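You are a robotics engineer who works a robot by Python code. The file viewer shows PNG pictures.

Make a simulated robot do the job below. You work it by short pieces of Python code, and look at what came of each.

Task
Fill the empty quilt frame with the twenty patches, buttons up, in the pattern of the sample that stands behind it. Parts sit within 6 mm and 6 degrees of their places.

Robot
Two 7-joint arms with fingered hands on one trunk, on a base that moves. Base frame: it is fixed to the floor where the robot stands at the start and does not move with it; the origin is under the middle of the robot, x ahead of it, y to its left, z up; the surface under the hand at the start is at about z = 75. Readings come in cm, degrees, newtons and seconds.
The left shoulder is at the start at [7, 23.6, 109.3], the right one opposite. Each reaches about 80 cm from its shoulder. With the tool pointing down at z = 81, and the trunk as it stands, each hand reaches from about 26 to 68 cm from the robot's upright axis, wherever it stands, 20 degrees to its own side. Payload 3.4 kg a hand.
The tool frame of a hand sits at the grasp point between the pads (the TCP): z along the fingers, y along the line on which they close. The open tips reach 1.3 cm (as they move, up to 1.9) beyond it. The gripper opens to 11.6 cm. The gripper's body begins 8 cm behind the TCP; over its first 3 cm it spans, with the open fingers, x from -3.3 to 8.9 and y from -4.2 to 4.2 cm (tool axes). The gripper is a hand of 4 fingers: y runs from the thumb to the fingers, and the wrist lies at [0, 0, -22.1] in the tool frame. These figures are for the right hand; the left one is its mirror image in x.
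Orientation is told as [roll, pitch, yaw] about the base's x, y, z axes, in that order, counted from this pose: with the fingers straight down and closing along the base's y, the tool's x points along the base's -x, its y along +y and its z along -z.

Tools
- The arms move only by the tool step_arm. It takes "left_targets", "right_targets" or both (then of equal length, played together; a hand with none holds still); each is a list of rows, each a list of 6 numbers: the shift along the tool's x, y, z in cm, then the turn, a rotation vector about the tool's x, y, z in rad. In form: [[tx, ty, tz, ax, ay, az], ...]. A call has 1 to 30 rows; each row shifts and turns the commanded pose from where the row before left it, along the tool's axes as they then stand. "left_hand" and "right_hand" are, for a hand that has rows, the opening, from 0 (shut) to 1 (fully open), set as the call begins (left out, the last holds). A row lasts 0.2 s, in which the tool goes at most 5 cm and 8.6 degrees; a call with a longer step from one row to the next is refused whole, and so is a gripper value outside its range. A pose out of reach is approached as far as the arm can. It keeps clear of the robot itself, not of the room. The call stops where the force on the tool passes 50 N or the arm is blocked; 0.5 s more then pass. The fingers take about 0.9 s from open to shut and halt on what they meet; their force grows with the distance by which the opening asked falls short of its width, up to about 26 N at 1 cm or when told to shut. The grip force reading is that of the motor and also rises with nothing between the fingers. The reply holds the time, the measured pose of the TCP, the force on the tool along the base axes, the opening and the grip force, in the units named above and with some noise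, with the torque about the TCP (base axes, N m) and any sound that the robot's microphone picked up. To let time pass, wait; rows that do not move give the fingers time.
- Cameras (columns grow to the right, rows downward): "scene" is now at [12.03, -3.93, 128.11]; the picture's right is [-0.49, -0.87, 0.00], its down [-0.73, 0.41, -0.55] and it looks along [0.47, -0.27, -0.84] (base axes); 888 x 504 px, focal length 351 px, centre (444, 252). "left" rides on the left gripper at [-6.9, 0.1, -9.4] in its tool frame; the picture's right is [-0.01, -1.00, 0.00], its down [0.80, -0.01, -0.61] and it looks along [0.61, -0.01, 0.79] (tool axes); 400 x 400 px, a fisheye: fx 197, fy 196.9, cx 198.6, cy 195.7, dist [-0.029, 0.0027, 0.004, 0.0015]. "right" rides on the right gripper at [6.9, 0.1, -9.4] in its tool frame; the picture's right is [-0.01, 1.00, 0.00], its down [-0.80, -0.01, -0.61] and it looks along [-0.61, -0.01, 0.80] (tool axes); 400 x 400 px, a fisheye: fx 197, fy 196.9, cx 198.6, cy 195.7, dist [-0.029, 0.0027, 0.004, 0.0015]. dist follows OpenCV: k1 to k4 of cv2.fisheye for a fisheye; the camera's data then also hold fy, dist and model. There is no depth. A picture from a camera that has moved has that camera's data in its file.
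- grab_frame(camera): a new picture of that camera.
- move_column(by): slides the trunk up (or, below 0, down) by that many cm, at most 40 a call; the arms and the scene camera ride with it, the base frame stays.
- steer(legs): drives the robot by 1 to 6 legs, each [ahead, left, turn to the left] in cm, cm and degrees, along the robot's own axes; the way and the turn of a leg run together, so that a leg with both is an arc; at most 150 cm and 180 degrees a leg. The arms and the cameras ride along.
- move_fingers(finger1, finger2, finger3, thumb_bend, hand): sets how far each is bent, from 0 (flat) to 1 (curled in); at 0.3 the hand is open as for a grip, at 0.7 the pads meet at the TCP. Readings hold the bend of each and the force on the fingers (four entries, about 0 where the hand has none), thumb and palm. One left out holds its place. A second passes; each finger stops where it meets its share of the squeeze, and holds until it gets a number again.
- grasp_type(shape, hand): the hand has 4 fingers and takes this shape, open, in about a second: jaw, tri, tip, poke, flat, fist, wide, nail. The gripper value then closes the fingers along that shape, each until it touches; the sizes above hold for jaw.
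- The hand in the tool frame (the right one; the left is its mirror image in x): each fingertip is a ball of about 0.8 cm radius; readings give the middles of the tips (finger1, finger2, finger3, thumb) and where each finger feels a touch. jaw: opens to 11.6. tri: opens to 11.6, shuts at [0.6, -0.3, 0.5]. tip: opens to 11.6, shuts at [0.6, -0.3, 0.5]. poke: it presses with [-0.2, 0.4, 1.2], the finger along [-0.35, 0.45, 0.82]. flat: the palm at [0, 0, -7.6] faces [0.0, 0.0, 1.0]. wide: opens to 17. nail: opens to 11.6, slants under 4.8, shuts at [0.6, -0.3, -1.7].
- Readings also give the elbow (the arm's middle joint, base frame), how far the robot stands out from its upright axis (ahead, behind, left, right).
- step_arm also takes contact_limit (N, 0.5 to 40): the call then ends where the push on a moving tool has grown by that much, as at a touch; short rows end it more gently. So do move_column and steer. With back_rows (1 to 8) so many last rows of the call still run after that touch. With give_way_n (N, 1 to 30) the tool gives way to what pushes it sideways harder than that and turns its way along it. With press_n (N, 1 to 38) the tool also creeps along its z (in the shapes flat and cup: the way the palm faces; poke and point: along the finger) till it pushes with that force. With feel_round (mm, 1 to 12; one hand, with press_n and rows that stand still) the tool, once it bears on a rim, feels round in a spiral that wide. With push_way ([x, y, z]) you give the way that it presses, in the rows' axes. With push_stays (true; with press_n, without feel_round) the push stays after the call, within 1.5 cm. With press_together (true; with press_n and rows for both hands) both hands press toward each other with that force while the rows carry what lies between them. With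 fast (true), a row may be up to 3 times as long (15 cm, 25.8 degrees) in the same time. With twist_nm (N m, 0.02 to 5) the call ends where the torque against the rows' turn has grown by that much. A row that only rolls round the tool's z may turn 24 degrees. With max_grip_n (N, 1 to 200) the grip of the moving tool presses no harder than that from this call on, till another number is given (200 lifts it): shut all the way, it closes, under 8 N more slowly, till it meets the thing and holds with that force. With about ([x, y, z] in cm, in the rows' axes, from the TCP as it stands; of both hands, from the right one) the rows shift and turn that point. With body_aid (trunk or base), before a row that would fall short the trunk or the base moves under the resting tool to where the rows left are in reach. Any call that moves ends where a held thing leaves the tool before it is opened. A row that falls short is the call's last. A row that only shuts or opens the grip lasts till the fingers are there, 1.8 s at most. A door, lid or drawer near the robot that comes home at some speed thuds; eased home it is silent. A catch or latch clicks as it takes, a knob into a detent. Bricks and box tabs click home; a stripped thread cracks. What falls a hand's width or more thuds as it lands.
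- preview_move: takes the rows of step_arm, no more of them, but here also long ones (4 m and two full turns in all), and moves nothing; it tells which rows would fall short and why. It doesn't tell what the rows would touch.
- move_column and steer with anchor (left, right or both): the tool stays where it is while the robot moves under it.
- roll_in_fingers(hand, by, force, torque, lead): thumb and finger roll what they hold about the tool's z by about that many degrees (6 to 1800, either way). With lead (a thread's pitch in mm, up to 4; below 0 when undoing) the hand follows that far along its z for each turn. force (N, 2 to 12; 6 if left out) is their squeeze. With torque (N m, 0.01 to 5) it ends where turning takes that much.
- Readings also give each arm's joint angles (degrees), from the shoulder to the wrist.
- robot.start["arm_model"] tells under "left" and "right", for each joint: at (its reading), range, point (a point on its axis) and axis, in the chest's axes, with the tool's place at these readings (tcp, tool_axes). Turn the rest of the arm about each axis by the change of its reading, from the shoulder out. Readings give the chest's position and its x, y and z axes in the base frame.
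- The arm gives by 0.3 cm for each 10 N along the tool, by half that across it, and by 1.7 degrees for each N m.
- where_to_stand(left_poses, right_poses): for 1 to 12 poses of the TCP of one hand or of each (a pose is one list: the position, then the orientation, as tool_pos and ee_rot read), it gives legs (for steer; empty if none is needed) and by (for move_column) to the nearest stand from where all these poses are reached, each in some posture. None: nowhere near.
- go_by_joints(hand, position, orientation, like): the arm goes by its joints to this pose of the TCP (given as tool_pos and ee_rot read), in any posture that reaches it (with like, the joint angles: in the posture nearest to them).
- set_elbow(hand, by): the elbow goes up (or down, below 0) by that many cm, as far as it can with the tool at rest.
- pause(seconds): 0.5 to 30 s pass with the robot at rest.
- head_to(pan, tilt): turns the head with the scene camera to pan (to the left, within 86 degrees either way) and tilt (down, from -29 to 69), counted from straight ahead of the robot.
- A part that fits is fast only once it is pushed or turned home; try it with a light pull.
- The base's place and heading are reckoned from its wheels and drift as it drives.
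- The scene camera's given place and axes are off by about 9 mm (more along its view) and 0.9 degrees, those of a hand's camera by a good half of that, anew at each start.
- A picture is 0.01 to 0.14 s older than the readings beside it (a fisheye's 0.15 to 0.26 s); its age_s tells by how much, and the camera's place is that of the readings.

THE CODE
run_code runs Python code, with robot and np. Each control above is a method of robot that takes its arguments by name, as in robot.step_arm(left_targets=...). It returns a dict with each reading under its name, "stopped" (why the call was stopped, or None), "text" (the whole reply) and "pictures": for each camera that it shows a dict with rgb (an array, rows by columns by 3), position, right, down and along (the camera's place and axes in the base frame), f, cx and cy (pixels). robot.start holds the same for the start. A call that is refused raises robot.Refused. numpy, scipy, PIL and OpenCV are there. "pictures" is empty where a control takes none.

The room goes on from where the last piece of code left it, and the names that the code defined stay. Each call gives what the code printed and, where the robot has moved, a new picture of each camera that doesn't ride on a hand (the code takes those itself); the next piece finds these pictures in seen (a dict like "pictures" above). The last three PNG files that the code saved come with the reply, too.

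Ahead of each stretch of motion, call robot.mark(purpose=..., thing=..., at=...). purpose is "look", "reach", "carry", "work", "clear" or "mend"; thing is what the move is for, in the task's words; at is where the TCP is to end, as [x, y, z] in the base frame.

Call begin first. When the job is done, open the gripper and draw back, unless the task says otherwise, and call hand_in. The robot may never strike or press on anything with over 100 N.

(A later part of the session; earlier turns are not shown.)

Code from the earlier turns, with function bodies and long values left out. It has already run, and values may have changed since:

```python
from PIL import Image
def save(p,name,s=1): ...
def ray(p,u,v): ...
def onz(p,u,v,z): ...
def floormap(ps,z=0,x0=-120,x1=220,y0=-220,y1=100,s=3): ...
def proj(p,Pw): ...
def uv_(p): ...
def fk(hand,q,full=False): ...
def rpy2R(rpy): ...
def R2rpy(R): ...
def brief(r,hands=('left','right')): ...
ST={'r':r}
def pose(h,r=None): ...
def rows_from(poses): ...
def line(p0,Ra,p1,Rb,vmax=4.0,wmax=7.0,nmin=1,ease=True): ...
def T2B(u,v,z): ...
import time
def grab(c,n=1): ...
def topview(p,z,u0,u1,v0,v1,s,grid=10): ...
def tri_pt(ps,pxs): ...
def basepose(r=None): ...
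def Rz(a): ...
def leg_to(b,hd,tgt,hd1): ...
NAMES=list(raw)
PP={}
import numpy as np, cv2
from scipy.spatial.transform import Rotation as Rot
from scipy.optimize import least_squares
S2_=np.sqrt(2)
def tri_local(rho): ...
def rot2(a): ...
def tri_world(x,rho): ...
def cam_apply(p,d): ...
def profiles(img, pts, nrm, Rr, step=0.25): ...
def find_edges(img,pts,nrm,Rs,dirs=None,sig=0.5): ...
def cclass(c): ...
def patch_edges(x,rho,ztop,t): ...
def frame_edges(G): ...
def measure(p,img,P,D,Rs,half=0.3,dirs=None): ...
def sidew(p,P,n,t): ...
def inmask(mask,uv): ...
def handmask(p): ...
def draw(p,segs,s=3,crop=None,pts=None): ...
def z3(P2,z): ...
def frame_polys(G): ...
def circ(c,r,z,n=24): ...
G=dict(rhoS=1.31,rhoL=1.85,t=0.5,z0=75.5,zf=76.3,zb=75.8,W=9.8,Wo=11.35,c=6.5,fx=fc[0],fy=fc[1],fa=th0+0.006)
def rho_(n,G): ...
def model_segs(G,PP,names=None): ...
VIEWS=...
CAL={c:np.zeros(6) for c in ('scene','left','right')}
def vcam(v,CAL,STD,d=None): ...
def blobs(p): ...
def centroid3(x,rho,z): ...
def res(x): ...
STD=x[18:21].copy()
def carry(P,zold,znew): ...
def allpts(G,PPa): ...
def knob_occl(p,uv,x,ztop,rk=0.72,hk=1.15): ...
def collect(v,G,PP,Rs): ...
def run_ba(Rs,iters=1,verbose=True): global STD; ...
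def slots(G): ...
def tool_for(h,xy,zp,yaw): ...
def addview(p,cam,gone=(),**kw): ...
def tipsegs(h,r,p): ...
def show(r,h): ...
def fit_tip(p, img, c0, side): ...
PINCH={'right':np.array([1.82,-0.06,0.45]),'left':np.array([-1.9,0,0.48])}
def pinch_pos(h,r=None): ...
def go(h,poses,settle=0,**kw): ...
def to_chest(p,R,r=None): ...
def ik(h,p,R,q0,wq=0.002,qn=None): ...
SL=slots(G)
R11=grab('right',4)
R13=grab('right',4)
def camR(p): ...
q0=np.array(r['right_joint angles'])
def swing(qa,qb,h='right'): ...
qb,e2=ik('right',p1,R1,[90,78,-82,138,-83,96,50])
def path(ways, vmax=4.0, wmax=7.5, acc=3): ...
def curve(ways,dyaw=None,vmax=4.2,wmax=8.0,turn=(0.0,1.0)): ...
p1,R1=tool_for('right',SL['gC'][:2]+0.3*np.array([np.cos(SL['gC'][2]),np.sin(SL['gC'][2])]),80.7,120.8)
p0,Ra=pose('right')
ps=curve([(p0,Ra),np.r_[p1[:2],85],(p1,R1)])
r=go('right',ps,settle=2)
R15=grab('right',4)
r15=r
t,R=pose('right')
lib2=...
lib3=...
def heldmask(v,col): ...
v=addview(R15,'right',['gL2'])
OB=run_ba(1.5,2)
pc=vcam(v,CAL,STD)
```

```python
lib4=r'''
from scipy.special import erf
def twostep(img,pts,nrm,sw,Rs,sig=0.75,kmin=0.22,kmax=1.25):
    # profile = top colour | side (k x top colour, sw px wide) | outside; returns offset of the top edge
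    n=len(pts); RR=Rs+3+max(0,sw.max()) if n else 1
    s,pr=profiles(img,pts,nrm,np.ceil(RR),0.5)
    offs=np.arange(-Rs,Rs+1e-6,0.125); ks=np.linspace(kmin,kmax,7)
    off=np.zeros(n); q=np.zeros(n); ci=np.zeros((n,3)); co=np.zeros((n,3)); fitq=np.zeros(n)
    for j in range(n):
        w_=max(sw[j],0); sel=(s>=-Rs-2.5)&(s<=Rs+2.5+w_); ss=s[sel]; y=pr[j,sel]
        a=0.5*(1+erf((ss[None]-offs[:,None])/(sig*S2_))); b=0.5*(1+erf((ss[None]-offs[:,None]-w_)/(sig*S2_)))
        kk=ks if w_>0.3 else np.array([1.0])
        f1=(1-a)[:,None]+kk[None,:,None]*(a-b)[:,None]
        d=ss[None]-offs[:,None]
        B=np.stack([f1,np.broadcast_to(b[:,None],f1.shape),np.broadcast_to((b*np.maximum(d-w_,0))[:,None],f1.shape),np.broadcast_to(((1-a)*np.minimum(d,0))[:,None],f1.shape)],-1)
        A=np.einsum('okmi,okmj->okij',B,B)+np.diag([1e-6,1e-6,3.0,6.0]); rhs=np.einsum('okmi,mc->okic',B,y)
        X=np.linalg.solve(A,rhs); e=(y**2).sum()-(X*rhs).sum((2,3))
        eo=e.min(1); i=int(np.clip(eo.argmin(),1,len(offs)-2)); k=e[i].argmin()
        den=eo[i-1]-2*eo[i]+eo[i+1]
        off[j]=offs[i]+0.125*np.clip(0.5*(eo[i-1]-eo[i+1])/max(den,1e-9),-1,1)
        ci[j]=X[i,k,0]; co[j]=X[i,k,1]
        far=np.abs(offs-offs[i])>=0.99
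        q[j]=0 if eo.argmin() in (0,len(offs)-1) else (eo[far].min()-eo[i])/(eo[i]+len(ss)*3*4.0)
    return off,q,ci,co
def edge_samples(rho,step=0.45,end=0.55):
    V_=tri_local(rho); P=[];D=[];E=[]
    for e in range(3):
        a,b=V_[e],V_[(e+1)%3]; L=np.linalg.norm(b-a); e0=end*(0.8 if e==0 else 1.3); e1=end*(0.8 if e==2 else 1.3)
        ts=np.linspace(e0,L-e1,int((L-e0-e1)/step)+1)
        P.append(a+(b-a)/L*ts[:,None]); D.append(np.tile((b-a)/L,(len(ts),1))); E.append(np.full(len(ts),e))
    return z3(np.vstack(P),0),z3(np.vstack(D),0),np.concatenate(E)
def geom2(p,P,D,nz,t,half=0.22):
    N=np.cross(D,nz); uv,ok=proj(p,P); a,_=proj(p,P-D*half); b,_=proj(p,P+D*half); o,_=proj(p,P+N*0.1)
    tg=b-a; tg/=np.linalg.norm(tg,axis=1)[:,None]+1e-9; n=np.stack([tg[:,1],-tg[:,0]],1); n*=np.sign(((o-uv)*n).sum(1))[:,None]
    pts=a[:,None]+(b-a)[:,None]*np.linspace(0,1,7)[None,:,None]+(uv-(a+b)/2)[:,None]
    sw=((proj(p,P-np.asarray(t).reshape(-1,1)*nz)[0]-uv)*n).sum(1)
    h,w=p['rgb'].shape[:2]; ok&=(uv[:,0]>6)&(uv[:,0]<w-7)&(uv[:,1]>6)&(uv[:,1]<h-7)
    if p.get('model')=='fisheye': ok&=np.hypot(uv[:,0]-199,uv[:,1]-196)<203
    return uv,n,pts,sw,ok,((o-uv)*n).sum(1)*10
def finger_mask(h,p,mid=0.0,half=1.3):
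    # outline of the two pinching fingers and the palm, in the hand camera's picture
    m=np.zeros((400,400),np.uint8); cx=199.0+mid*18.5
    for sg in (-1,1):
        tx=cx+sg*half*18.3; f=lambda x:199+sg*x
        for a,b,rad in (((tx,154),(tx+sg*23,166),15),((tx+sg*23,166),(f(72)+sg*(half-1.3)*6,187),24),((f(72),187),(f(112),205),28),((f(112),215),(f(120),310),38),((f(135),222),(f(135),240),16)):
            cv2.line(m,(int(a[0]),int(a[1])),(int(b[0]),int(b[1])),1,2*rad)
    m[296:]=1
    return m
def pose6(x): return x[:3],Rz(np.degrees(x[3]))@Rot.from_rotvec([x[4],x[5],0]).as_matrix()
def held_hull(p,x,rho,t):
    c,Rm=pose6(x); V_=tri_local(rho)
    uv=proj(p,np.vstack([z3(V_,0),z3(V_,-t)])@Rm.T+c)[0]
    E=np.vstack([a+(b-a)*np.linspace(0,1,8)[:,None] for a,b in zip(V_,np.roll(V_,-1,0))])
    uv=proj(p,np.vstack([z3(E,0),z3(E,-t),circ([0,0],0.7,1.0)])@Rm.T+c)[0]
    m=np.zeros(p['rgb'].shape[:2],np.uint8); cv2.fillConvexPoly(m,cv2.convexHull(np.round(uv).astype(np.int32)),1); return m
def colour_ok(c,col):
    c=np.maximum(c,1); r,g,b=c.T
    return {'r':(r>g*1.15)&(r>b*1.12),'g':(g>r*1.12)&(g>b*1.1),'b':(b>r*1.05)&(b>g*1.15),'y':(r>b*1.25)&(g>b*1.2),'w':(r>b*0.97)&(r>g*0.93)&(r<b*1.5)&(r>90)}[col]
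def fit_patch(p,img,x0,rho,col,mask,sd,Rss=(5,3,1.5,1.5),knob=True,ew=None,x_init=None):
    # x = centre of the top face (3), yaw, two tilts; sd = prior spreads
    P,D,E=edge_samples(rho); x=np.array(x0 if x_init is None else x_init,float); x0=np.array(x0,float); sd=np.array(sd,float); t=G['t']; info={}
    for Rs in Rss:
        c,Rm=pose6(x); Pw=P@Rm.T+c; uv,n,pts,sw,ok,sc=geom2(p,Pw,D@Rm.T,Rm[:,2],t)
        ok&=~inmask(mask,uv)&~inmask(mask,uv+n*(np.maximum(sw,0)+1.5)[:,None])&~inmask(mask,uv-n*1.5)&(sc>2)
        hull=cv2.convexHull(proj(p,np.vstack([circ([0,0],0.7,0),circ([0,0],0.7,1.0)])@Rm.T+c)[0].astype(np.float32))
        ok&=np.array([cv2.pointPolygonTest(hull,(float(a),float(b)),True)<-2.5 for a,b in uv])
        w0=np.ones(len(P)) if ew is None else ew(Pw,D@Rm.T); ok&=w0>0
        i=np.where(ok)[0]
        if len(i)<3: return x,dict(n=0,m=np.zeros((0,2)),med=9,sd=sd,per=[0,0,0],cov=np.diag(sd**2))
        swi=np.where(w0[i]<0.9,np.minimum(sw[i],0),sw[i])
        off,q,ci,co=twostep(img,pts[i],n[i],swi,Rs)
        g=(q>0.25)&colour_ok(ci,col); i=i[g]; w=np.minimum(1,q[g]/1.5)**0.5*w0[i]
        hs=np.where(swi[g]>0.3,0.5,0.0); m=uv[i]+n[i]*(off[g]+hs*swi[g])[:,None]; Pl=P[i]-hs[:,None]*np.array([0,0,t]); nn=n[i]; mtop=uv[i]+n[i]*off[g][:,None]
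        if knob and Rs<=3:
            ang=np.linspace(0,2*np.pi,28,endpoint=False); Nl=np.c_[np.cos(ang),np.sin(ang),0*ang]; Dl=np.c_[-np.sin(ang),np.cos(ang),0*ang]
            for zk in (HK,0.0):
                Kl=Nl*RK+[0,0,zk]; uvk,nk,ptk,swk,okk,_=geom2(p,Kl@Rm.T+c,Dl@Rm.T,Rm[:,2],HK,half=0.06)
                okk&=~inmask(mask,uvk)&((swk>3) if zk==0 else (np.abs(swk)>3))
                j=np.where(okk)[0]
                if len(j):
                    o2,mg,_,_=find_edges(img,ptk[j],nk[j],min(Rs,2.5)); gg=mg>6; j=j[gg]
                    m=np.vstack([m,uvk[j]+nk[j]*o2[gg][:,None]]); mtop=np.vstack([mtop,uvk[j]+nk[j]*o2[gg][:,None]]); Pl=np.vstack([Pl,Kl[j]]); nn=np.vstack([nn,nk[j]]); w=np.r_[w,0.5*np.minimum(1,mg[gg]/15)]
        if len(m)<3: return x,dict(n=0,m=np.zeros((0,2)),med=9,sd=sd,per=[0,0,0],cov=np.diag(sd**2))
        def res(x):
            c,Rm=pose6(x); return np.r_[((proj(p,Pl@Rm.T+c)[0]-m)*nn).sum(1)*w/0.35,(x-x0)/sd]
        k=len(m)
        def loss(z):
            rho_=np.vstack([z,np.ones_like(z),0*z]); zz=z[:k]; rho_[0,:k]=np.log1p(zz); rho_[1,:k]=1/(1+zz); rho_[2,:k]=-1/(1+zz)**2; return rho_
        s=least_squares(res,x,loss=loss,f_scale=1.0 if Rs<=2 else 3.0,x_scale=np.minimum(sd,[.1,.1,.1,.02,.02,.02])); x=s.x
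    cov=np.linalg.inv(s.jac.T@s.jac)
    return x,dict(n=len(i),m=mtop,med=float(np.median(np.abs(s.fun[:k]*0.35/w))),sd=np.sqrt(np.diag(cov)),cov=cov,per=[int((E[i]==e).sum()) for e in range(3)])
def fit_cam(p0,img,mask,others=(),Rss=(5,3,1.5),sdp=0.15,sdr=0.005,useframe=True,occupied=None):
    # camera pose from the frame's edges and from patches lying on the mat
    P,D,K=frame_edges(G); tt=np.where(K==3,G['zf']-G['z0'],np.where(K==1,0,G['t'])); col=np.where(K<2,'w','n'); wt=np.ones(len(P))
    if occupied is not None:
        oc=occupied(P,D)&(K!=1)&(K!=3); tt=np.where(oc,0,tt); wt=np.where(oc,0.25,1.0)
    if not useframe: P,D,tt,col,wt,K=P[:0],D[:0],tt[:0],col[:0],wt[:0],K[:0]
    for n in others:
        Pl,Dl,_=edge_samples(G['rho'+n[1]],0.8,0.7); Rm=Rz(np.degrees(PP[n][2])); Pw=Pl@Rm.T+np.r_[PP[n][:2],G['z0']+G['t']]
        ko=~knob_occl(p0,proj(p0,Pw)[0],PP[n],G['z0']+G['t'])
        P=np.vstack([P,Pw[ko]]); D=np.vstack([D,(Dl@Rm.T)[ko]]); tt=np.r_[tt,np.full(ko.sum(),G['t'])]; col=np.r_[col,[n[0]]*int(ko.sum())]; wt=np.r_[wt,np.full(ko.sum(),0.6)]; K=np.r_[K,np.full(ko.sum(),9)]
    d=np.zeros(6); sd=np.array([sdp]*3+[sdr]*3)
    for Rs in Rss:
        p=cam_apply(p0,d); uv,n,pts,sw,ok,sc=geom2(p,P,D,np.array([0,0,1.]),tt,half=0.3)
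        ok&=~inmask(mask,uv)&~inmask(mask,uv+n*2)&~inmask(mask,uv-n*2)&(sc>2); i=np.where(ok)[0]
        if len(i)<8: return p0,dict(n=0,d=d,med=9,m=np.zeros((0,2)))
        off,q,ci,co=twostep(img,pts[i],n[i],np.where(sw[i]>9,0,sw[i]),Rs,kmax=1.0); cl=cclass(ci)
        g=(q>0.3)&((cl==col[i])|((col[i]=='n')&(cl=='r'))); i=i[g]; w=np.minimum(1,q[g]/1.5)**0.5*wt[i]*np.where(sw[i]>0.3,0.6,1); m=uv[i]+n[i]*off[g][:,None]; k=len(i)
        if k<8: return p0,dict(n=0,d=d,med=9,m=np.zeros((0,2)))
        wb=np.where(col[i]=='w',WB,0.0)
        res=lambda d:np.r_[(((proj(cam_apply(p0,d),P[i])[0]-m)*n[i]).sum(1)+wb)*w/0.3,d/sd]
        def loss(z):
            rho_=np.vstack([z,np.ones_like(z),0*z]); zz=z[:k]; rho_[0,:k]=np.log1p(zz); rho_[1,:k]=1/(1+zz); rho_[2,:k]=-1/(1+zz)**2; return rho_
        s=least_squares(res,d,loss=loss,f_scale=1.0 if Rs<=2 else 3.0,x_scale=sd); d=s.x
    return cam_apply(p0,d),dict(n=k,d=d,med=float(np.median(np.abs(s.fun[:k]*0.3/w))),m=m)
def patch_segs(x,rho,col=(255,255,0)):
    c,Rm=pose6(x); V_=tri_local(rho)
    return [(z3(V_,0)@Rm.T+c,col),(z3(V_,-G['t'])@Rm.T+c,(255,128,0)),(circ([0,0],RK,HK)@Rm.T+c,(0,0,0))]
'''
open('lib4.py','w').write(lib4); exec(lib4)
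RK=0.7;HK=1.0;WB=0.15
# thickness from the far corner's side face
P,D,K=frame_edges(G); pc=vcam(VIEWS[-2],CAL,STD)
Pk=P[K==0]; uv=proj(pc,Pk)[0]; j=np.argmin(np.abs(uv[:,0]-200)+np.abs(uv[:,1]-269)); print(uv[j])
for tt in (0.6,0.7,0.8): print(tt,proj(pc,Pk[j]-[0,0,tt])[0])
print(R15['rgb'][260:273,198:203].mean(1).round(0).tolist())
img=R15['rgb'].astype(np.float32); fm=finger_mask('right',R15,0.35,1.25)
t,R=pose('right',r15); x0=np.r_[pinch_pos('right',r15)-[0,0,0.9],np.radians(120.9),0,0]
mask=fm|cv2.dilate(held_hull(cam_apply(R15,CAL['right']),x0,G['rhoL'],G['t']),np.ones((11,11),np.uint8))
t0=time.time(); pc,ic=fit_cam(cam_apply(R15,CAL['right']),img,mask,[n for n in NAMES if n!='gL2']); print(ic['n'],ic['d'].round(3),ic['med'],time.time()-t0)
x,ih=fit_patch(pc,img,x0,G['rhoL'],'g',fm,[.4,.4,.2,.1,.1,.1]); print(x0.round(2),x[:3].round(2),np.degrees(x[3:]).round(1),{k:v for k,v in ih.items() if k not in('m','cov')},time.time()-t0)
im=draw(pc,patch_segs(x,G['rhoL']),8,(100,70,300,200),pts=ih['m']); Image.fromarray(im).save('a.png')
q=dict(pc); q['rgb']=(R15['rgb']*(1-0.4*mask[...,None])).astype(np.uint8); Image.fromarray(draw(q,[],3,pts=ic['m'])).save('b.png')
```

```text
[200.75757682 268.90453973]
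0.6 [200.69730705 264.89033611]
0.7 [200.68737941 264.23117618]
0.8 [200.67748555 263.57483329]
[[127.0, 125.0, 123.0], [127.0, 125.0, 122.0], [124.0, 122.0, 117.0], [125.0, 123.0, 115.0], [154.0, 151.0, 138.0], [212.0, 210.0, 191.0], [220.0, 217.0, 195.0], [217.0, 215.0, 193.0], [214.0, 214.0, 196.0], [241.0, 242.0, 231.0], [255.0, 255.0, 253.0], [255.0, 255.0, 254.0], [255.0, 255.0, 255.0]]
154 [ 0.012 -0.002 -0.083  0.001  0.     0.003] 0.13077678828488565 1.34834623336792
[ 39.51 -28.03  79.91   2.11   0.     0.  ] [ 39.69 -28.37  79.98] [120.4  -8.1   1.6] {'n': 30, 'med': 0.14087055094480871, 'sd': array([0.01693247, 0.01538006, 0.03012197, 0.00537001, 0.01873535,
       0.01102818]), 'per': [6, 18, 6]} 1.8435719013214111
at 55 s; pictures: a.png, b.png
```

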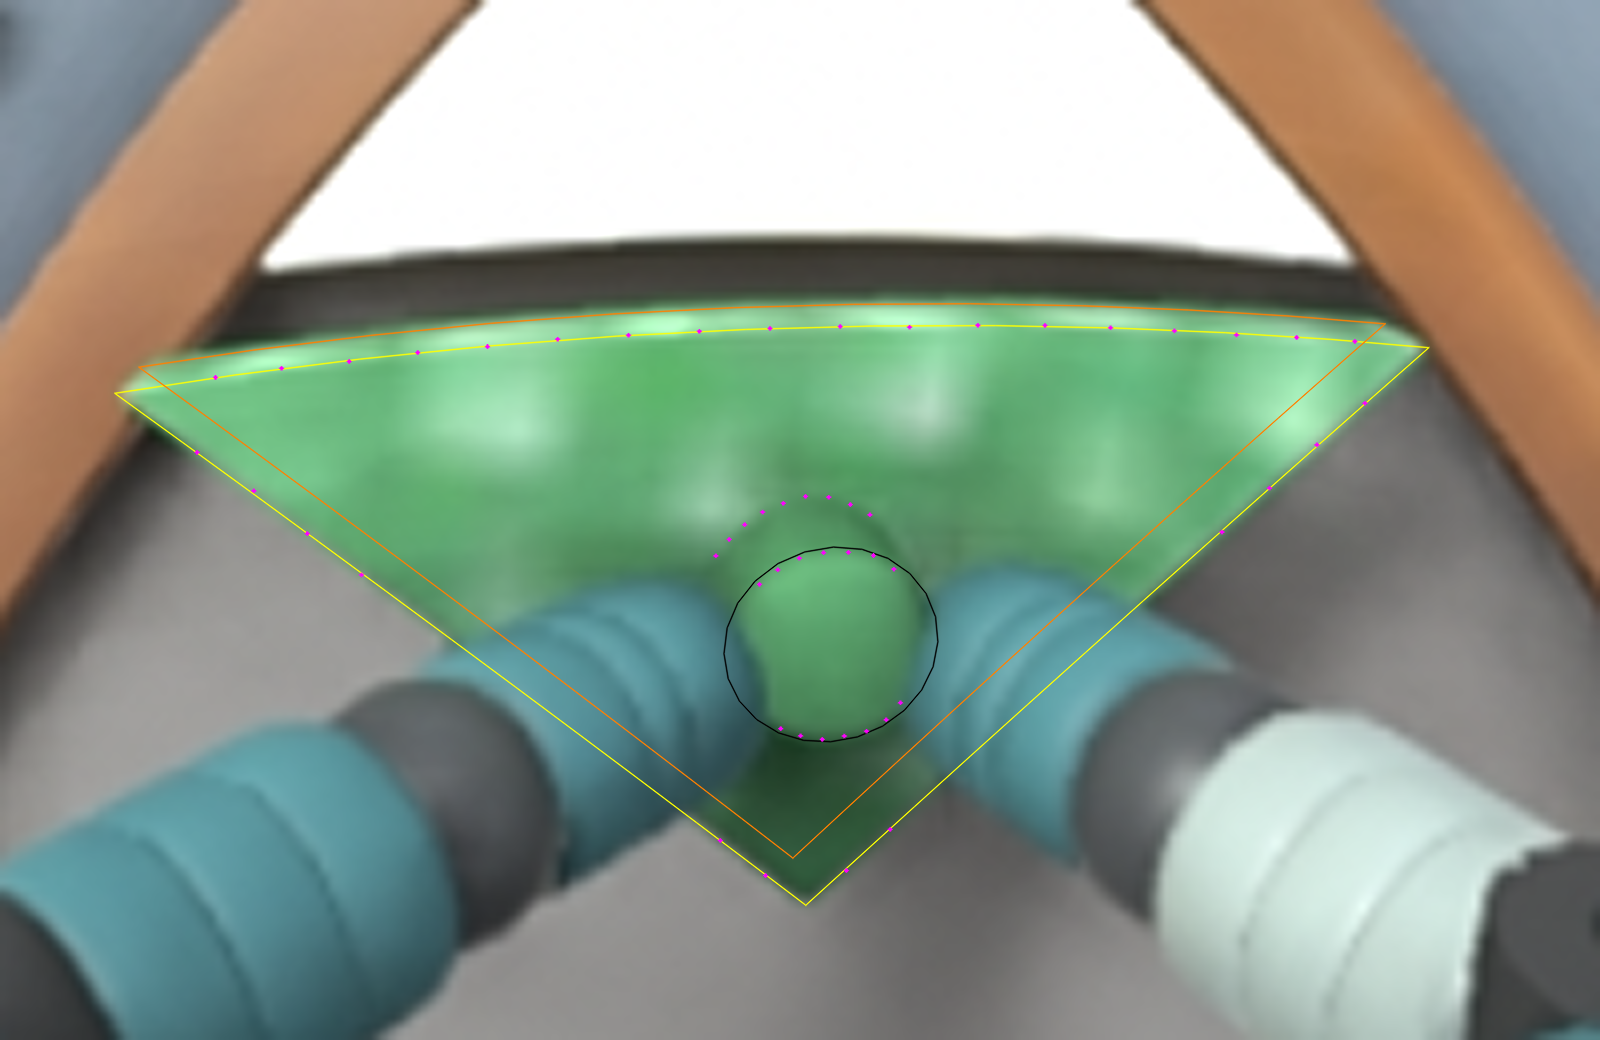

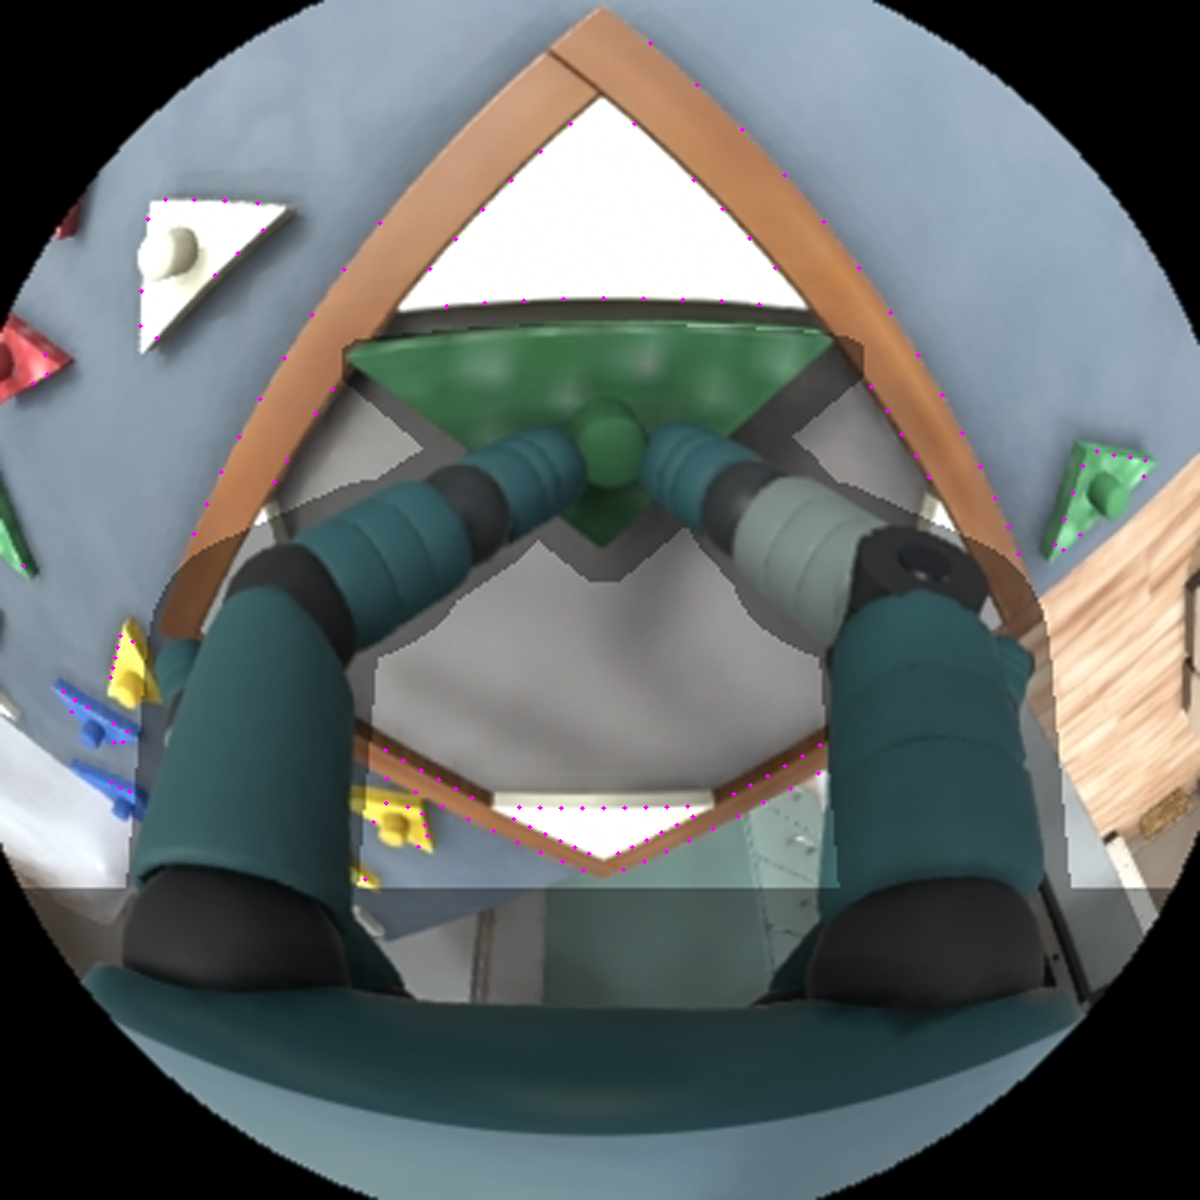

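```python
CELL=6.6
def slots(G):
    a=CELL; Rm=rot2(G['fa']); f=lambda X,Y:Rm@np.array([(1.5-Y)*a,(1.5-X)*a])+[G['fx'],G['fy']]
    T={'rC':((1,1),(1,0),(0,1)),'rE':((1,1),(1,0),(2,1)),'gC':((2,1),(2,0),(3,1)),'gE':((2,1),(3,1),(2,2)),'yC':((2,2),(3,2),(2,3)),'yE':((2,2),(2,3),(1,2)),'bC':((1,2),(0,2),(1,3)),'bE':((1,2),(0,2),(1,1)),
       'wT':((1.5,.5),(1,0),(2,0)),'gs':((1.5,.5),(2,0),(2,1)),'wR':((2.5,1.5),(3,1),(3,2)),'ys':((2.5,1.5),(2,2),(3,2)),'wB':((1.5,2.5),(1,3),(2,3)),'bs':((1.5,2.5),(1,2),(1,3)),'wL':((.5,1.5),(0,1),(0,2)),'rs':((.5,1.5),(0,1),(1,1)),
       'rM':((1.5,1.5),(1,1),(2,1)),'gM':((1.5,1.5),(2,1),(2,2)),'yM':((1.5,1.5),(1,2),(2,2)),'bM':((1.5,1.5),(1,1),(1,2))}
    out={}
    for n,t in T.items():
        w=np.array([f(*q) for q in t]); mid=(w[1]+w[2])/2; d=w[0]-mid; h=np.linalg.norm(d); d/=h
        out[n]=np.r_[mid+d*h/(1+S2_),np.arctan2(d[1],d[0])]
    return out
SL=slots(G)
def dirv(a): return np.array([np.cos(a),np.sin(a)])
def wrap(a): return (a+np.pi)%(2*np.pi)-np.pi
def relerr(x,tg):
    d=rot2(tg[2]).T@(x[:2]-tg[:2]); return 'along apex %.2f across %.2f z %.2f yaw %.1f tilt %.1f %.1f'%(d[0],d[1],x[2]-G['zf'],np.degrees(wrap(x[3]-tg[2])),*np.degrees(x[4:6]))
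def tool_move(h,x,xd):
    # tool pose that takes the held patch from x to xd
    t,R=pose(h); c,Rm=pose6(x); cd,Rd=pose6(xd); Q=Rd@Rm.T
    return cd+Q@(t-c),Q@R
def inhand(h,x,pc):
    c,Rm=pose6(x); Rc=camR(pc); ST['ih']=(Rc.T@(c-pc['position']),Rc.T@Rm)
def predicted(pc):
    a,B=ST['ih']; Rc=camR(pc); c=pc['position']+Rc@a; Rm=Rc@B; yaw=np.arctan2(Rm[1,0],Rm[0,0]); rv=Rot.from_matrix(Rz(-np.degrees(yaw))@Rm).as_rotvec()
    return np.r_[c,yaw,rv[:2]]
print(relerr(x,SL['gC'])); inhand('right',x,pc)
tg=SL['gC']; xd=np.r_[tg[:2]+0.3*dirv(tg[2]),G['zf']+1.1,tg[2],0,0]
pa,Rb=tool_move('right',x,xd); p0,Ra=pose('right')
ps=line(p0,Ra,pa,Rb,vmax=1.2,wmax=5)+[(pa-[0,0,z],Rb) for z in (0.45,0.8,1.0,1.1)]
robot.mark(purpose='carry',thing='large green patch',at=[float(q) for q in ps[-1][0]])
r=go('right',ps,settle=1,contact_limit=2.5); show(r,'right'); print(ps[-1][0],R2rpy(Rb))
ONMAT=[n for n in NAMES if n!='gL2']
def tips_mid(h,r=None):
    r=r or ST['r']; f=np.array(r[h+'_fingertips']); sg=1 if h=='right' else -1
    return sg*(f[0,1]+f[3,1])/2,(f[0,1]-f[3,1])/2
def look_held(h,name,sd=(.25,.25,.15,.05,.08,.08),flat=False,n=4):
    p=grab(h,n); img=p['rgb'].astype(np.float32); p0=cam_apply(p,CAL[h]); rho=G['rho'+name[1]]
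    fm=finger_mask(h,p,*tips_mid(h)); x0=predicted(p0)
    mask=fm|cv2.dilate(held_hull(p0,x0,rho,G['t']),np.ones((11,11),np.uint8))
    pc,ic=fit_cam(p0,img,mask,ONMAT); x0=predicted(pc)
    x,ih=fit_patch(pc,img,x0,rho,name[0],fm,sd)
    print('cam',ic['n'],ic['d'][:3].round(2),np.degrees(ic['d'][3:]).round(2),round(ic['med'],2),'| patch',ih['per'],round(ih['med'],2))
    inhand(h,x,pc)
    Image.fromarray(draw(pc,patch_segs(x,rho),8,(100,70,300,210),pts=ih['m'])).save('a.png')
    return x,pc,p
x,pc,p=look_held('right','gL2'); print(relerr(x,tg))
```

```text
along apex 0.20 across -0.05 z 2.55 yaw -0.4 tilt -8.1 1.6
STOPPED stopped in row 8 (right hand): the force on the tool changed by as much as was asked; the commanded pose now lies on the row's line, as far along as the tool got
t: 57.0; right_tool_pos: [38.81, -26.4, 79.13]; right_ee_rot: [7.8, -1.1, 121.2]; right_ft_force: [-1.1, -0.6, 5.0]; right_ft_torque: [-0.05, -0.09, -0.01]; right_finger_gap: 0.95; right_gripper_force: 7.2; right_shape: fingers; right_bend: [0.64, 0.0, 0.0, 0.7]; right_finger forces: [3.2, 0.1, 0.0, 0.1, 11.1, 0.0]; right_fingertips: [[1.91, 1.58, 0.67], [-1.87, 9.19, -1.12], [-1.89, -9.24, -1.1], [1.91, -0.82, 0.52]]; right_touch: [[2.08, 1.03, 0.62], -, -, [1.96, -0.58, 1.06]]; right_joint angles: [78.8, 20.1, -92.6, 103.8, -96.1, 91.7, 38.4]; right_elbow: [28.12, -52.38, 103.47]; right joints allow a turn about the tool's z of: [130.0, -210.0]; robot x, y, heading: [3.77, -15.36, -14.5]; chest position: [4.2, -14.82, 108.95]; stopped in row 8 (right hand): the force on the tool changed by as much as was asked; the commanded pose now lies on the row's line, as far along as the tool got
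[ 38.84743086 -26.19311392  78.79855122] [  8.15800352  -1.04961804 121.21913244]
cam 126 [-0.02 -0.07  0.1 ] [ 0.12  0.03 -0.02] 0.13 | patch [8, 13, 6] 0.1
along apex 0.02 across -0.07 z 0.41 yaw -0.0 tilt -0.5 0.1
at 57 s; pictures: scene, a.png
```

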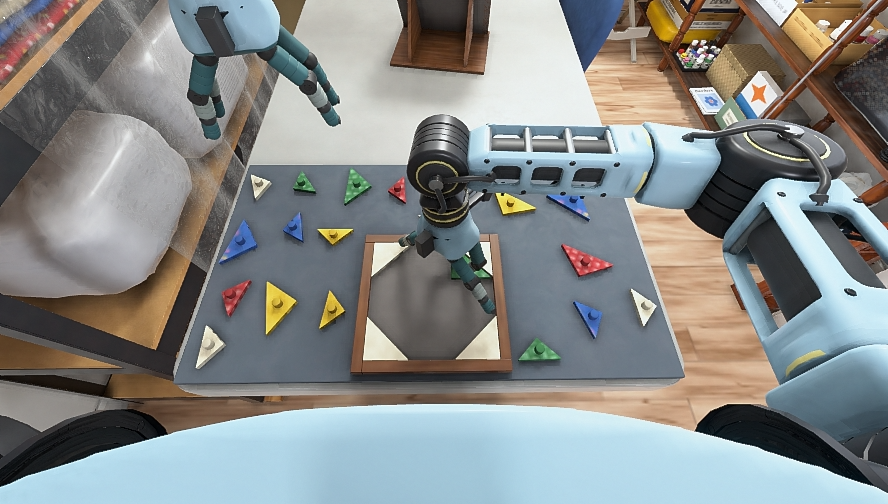

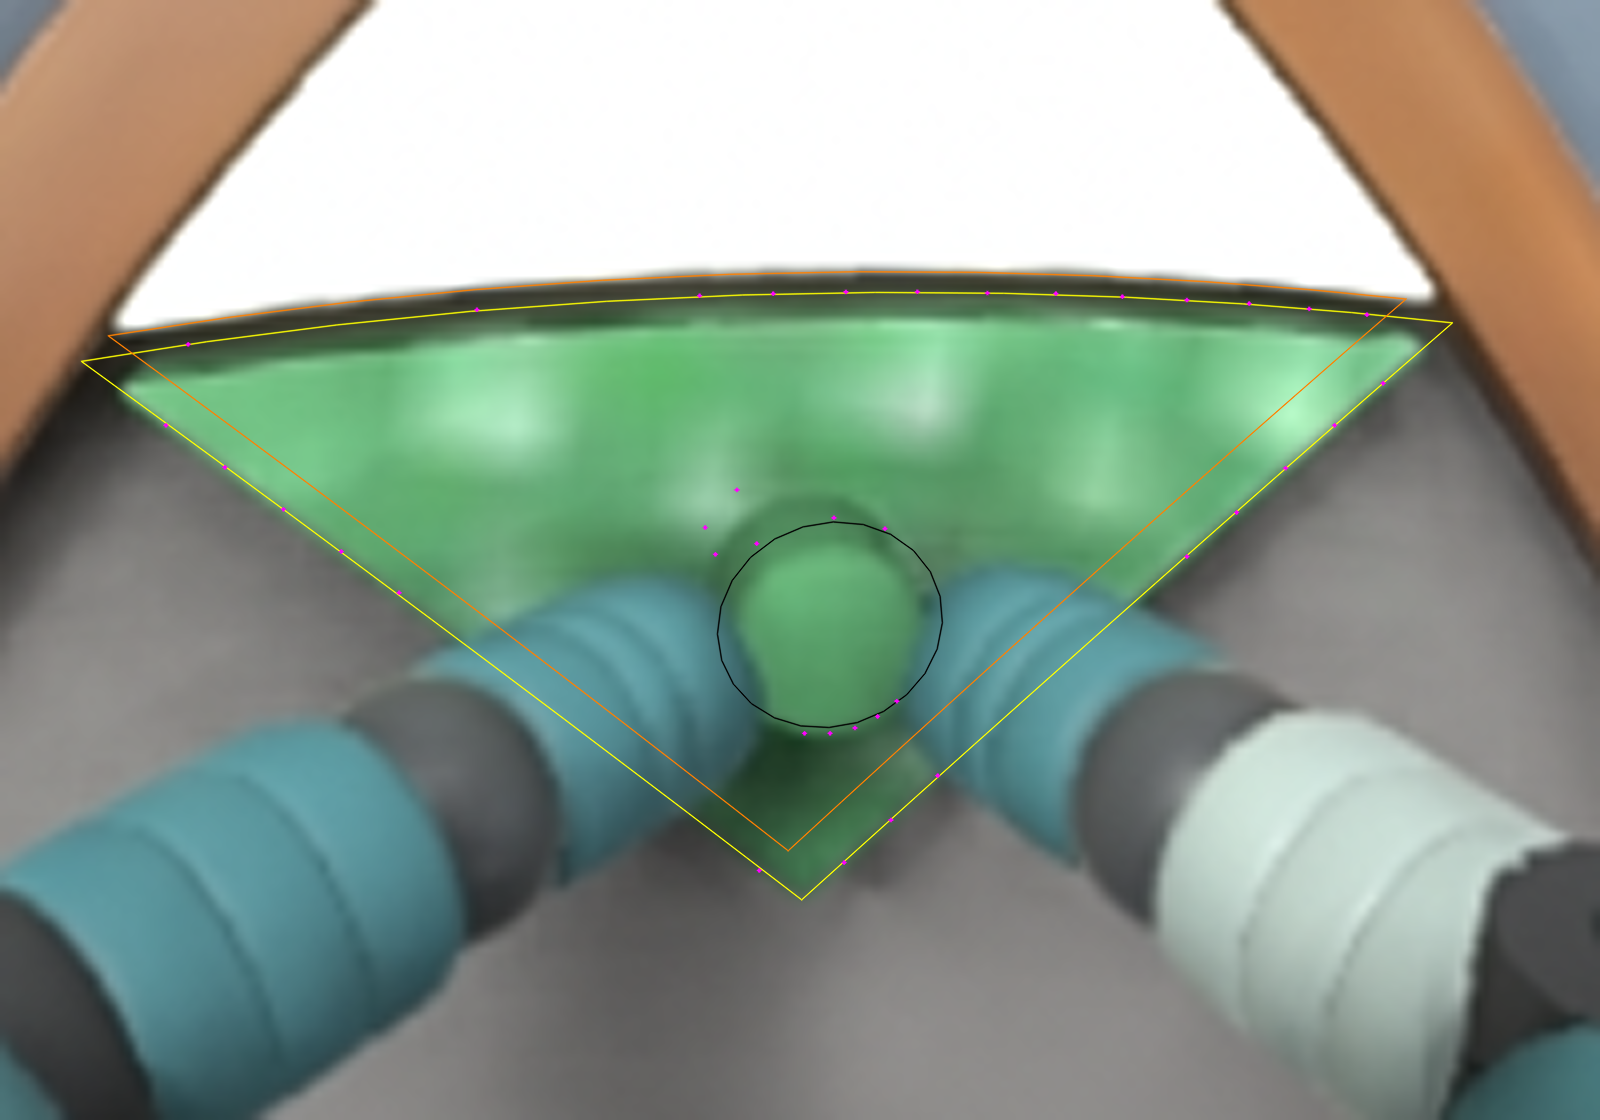

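```python
def feat(img,col):
    r,g,b=img[...,0],img[...,1],img[...,2]
    if col=='w': return img
    f={'r':r-g-1.3*np.maximum(0,g-b),'g':g-np.maximum(r,b),'b':b-np.maximum(r,g),'y':np.minimum(r,g)-b-np.abs(r-g)}[col]
    f=np.maximum(f,0)
    return np.ascontiguousarray(np.repeat(f[...,None],3,2)).astype(np.float32)
lib4=lib4.replace("off,q,ci,co=twostep(img,pts[i],n[i],swi,Rs)\n        g=(q>0.25)&colour_ok(ci,col)","off,q,ci,co=twostep(fimg,pts[i],n[i],swi,Rs,sig=0.75 if col=='w' else 0.9)\n        g=(q>0.25)&(colour_ok(ci,col) if col=='w' else (ci[:,0]>12)&(co[:,0]<0.6*ci[:,0]))").replace("P,D,E=edge_samples(rho); x=","fimg=feat(img,col); P,D,E=edge_samples(rho); x=").replace("Rss=(5,3,1.5,1.5),knob","Rss=(3,2,1.5),knob")
exec(lib4)
def look_held(h,name,sd=(.25,.25,.15,.05,.08,.08),n=4,p=None,Rss=(3,2,1.5)):
    p=p or grab(h,n); img=p['rgb'].astype(np.float32); p0=cam_apply(p,CAL[h]); rho=G['rho'+name[1]]
    fm=finger_mask(h,p,*tips_mid(h)); x0=predicted(p0)
    mask=fm|cv2.dilate(held_hull(p0,x0,rho,G['t']),np.ones((11,11),np.uint8))
    pc,ic=fit_cam(p0,img,mask,ONMAT); x0=predicted(pc)
    x,ih=fit_patch(pc,img,x0,rho,name[0],fm,sd,Rss=Rss)
    print('cam',ic['n'],ic['d'][:3].round(2),np.degrees(ic['d'][3:]).round(2),round(ic['med'],2),'| patch',ih['per'],round(ih['med'],2))
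    inhand(h,x,pc)
    Image.fromarray(draw(pc,patch_segs(x,rho),8,(100,70,300,210),pts=ih['m'])).save('a.png')
    return x,pc,p
R16=p
x0=np.r_[39.69,-28.37,79.98,np.radians([120.4,-8.1,1.6])]; inhand('right',x0,cam_apply(cam_apply(R15,CAL['right']),ic['d']))
x,pc,p=look_held('right','gL2',p=R15); print(relerr(x,tg))
x,pc,p=look_held('right','gL2',p=R16); print(relerr(x,tg))
Image.fromarray(np.clip(feat(R16['rgb'].astype(np.float32),'g')[70:210,100:300]*2.5,0,255).astype(np.uint8)).resize((1200,840),Image.BICUBIC).save('b.png')
```

```text
cam 156 [ 0.01 -0.   -0.08] [0.05 0.   0.17] 0.13 | patch [7, 18, 6] 0.14
along apex 0.13 across -0.02 z 2.68 yaw -0.4 tilt -8.9 2.5
cam 126 [-0.02 -0.07  0.1 ] [ 0.12  0.03 -0.02] 0.13 | patch [8, 17, 6] 0.12
along apex 0.31 across 0.01 z 0.01 yaw 0.2 tilt -0.6 1.0
at 57 s; pictures: a.png, b.png
```

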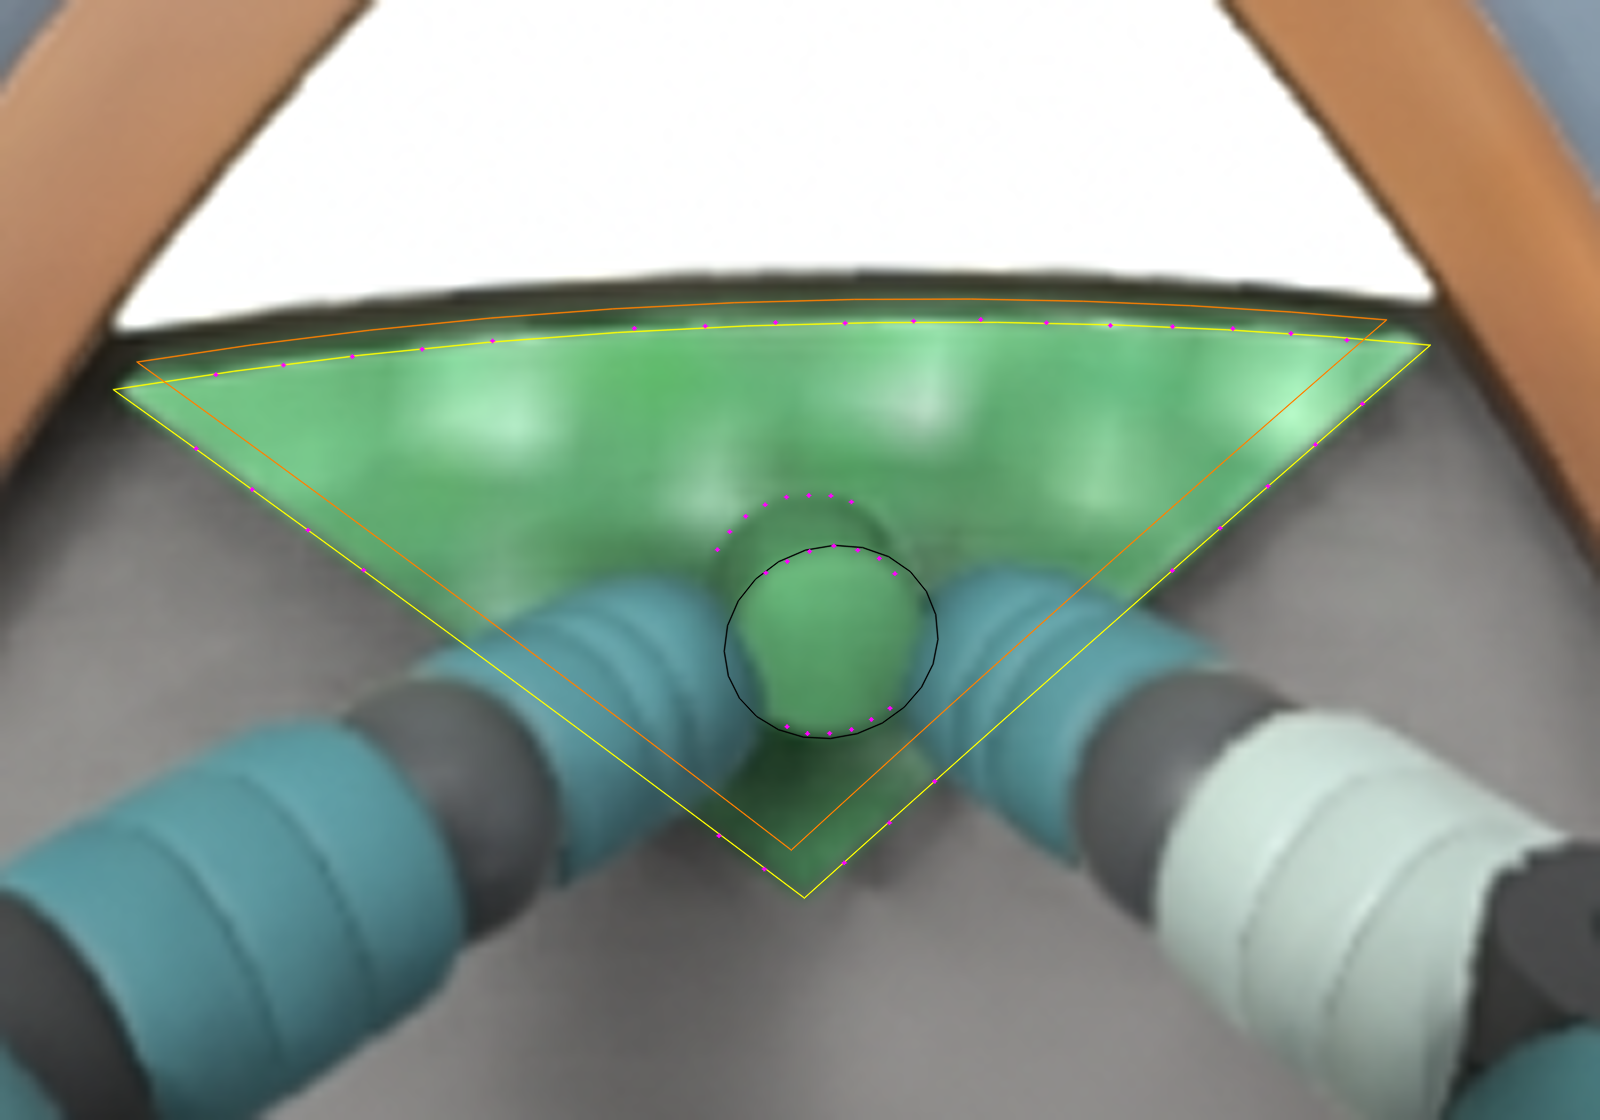

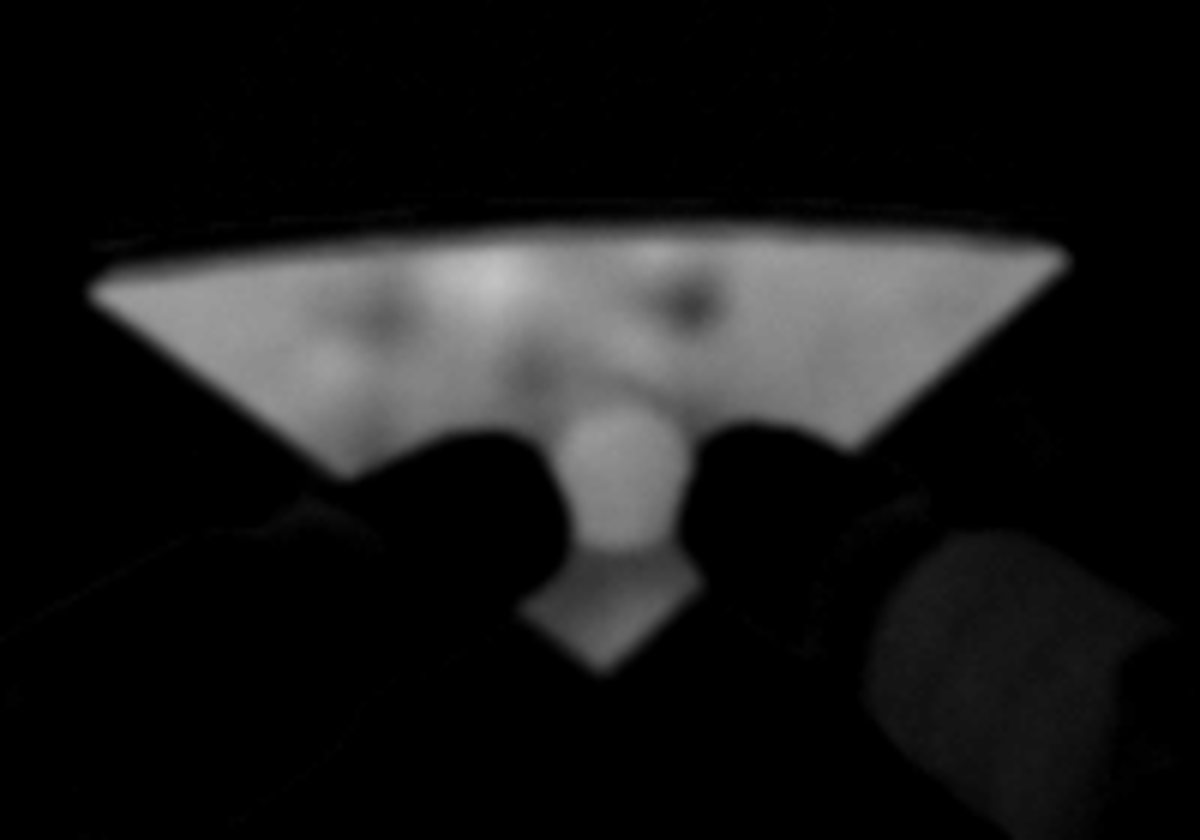

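```python
xd=np.r_[tg[:2]-0.10*dirv(tg[2]),x[2]+0.08,tg[2],x[4],x[5]]
pa,Rb=tool_move('right',x,xd); p0,Ra=pose('right')
robot.mark(purpose='carry',thing='large green patch',at=[float(q) for q in pa])
r=go('right',line(p0,Ra,pa,Rb,nmin=3),settle=1); show(r,'right'); print(pa)
x,pc,p=look_held('right','gL2'); print(relerr(x,tg))
```

```text
t: 58.0; right_tool_pos: [39.03, -26.59, 79.03]; right_ee_rot: [7.9, -1.3, 121.3]; right_ft_force: [-2.6, 1.9, 4.1]; right_ft_torque: [0.0, -0.09, 0.0]; right_finger_gap: 0.97; right_gripper_force: 6.5; right_shape: fingers; right_bend: [0.64, 0.0, 0.0, 0.7]; right_finger forces: [3.4, 0.0, 0.0, 0.0, 9.3, 0.0]; right_fingertips: [[1.91, 1.58, 0.67], [-1.87, 9.19, -1.12], [-1.89, -9.24, -1.1], [1.76, -0.76, 0.61]]; right_touch: [[1.99, 1.09, 0.63], -, -, [2.02, -0.62, 1.09]]; right_joint angles: [78.8, 20.4, -92.5, 103.5, -96.0, 91.6, 37.7]; right_elbow: [28.23, -52.61, 103.62]; right joints allow a turn about the tool's z of: [130.0, -210.0]; robot x, y, heading: [3.76, -15.35, -14.5]; chest position: [4.18, -14.77, 108.95]
[ 39.03434433 -26.74459937  79.21      ]
cam 129 [0.05 0.03 0.15] [0.22 0.03 0.  ] 0.16 | patch [8, 6, 6] 0.18
along apex 0.19 across -0.06 z -0.02 yaw 1.0 tilt -0.1 0.9
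at 58 s; pictures: scene, a.png
```

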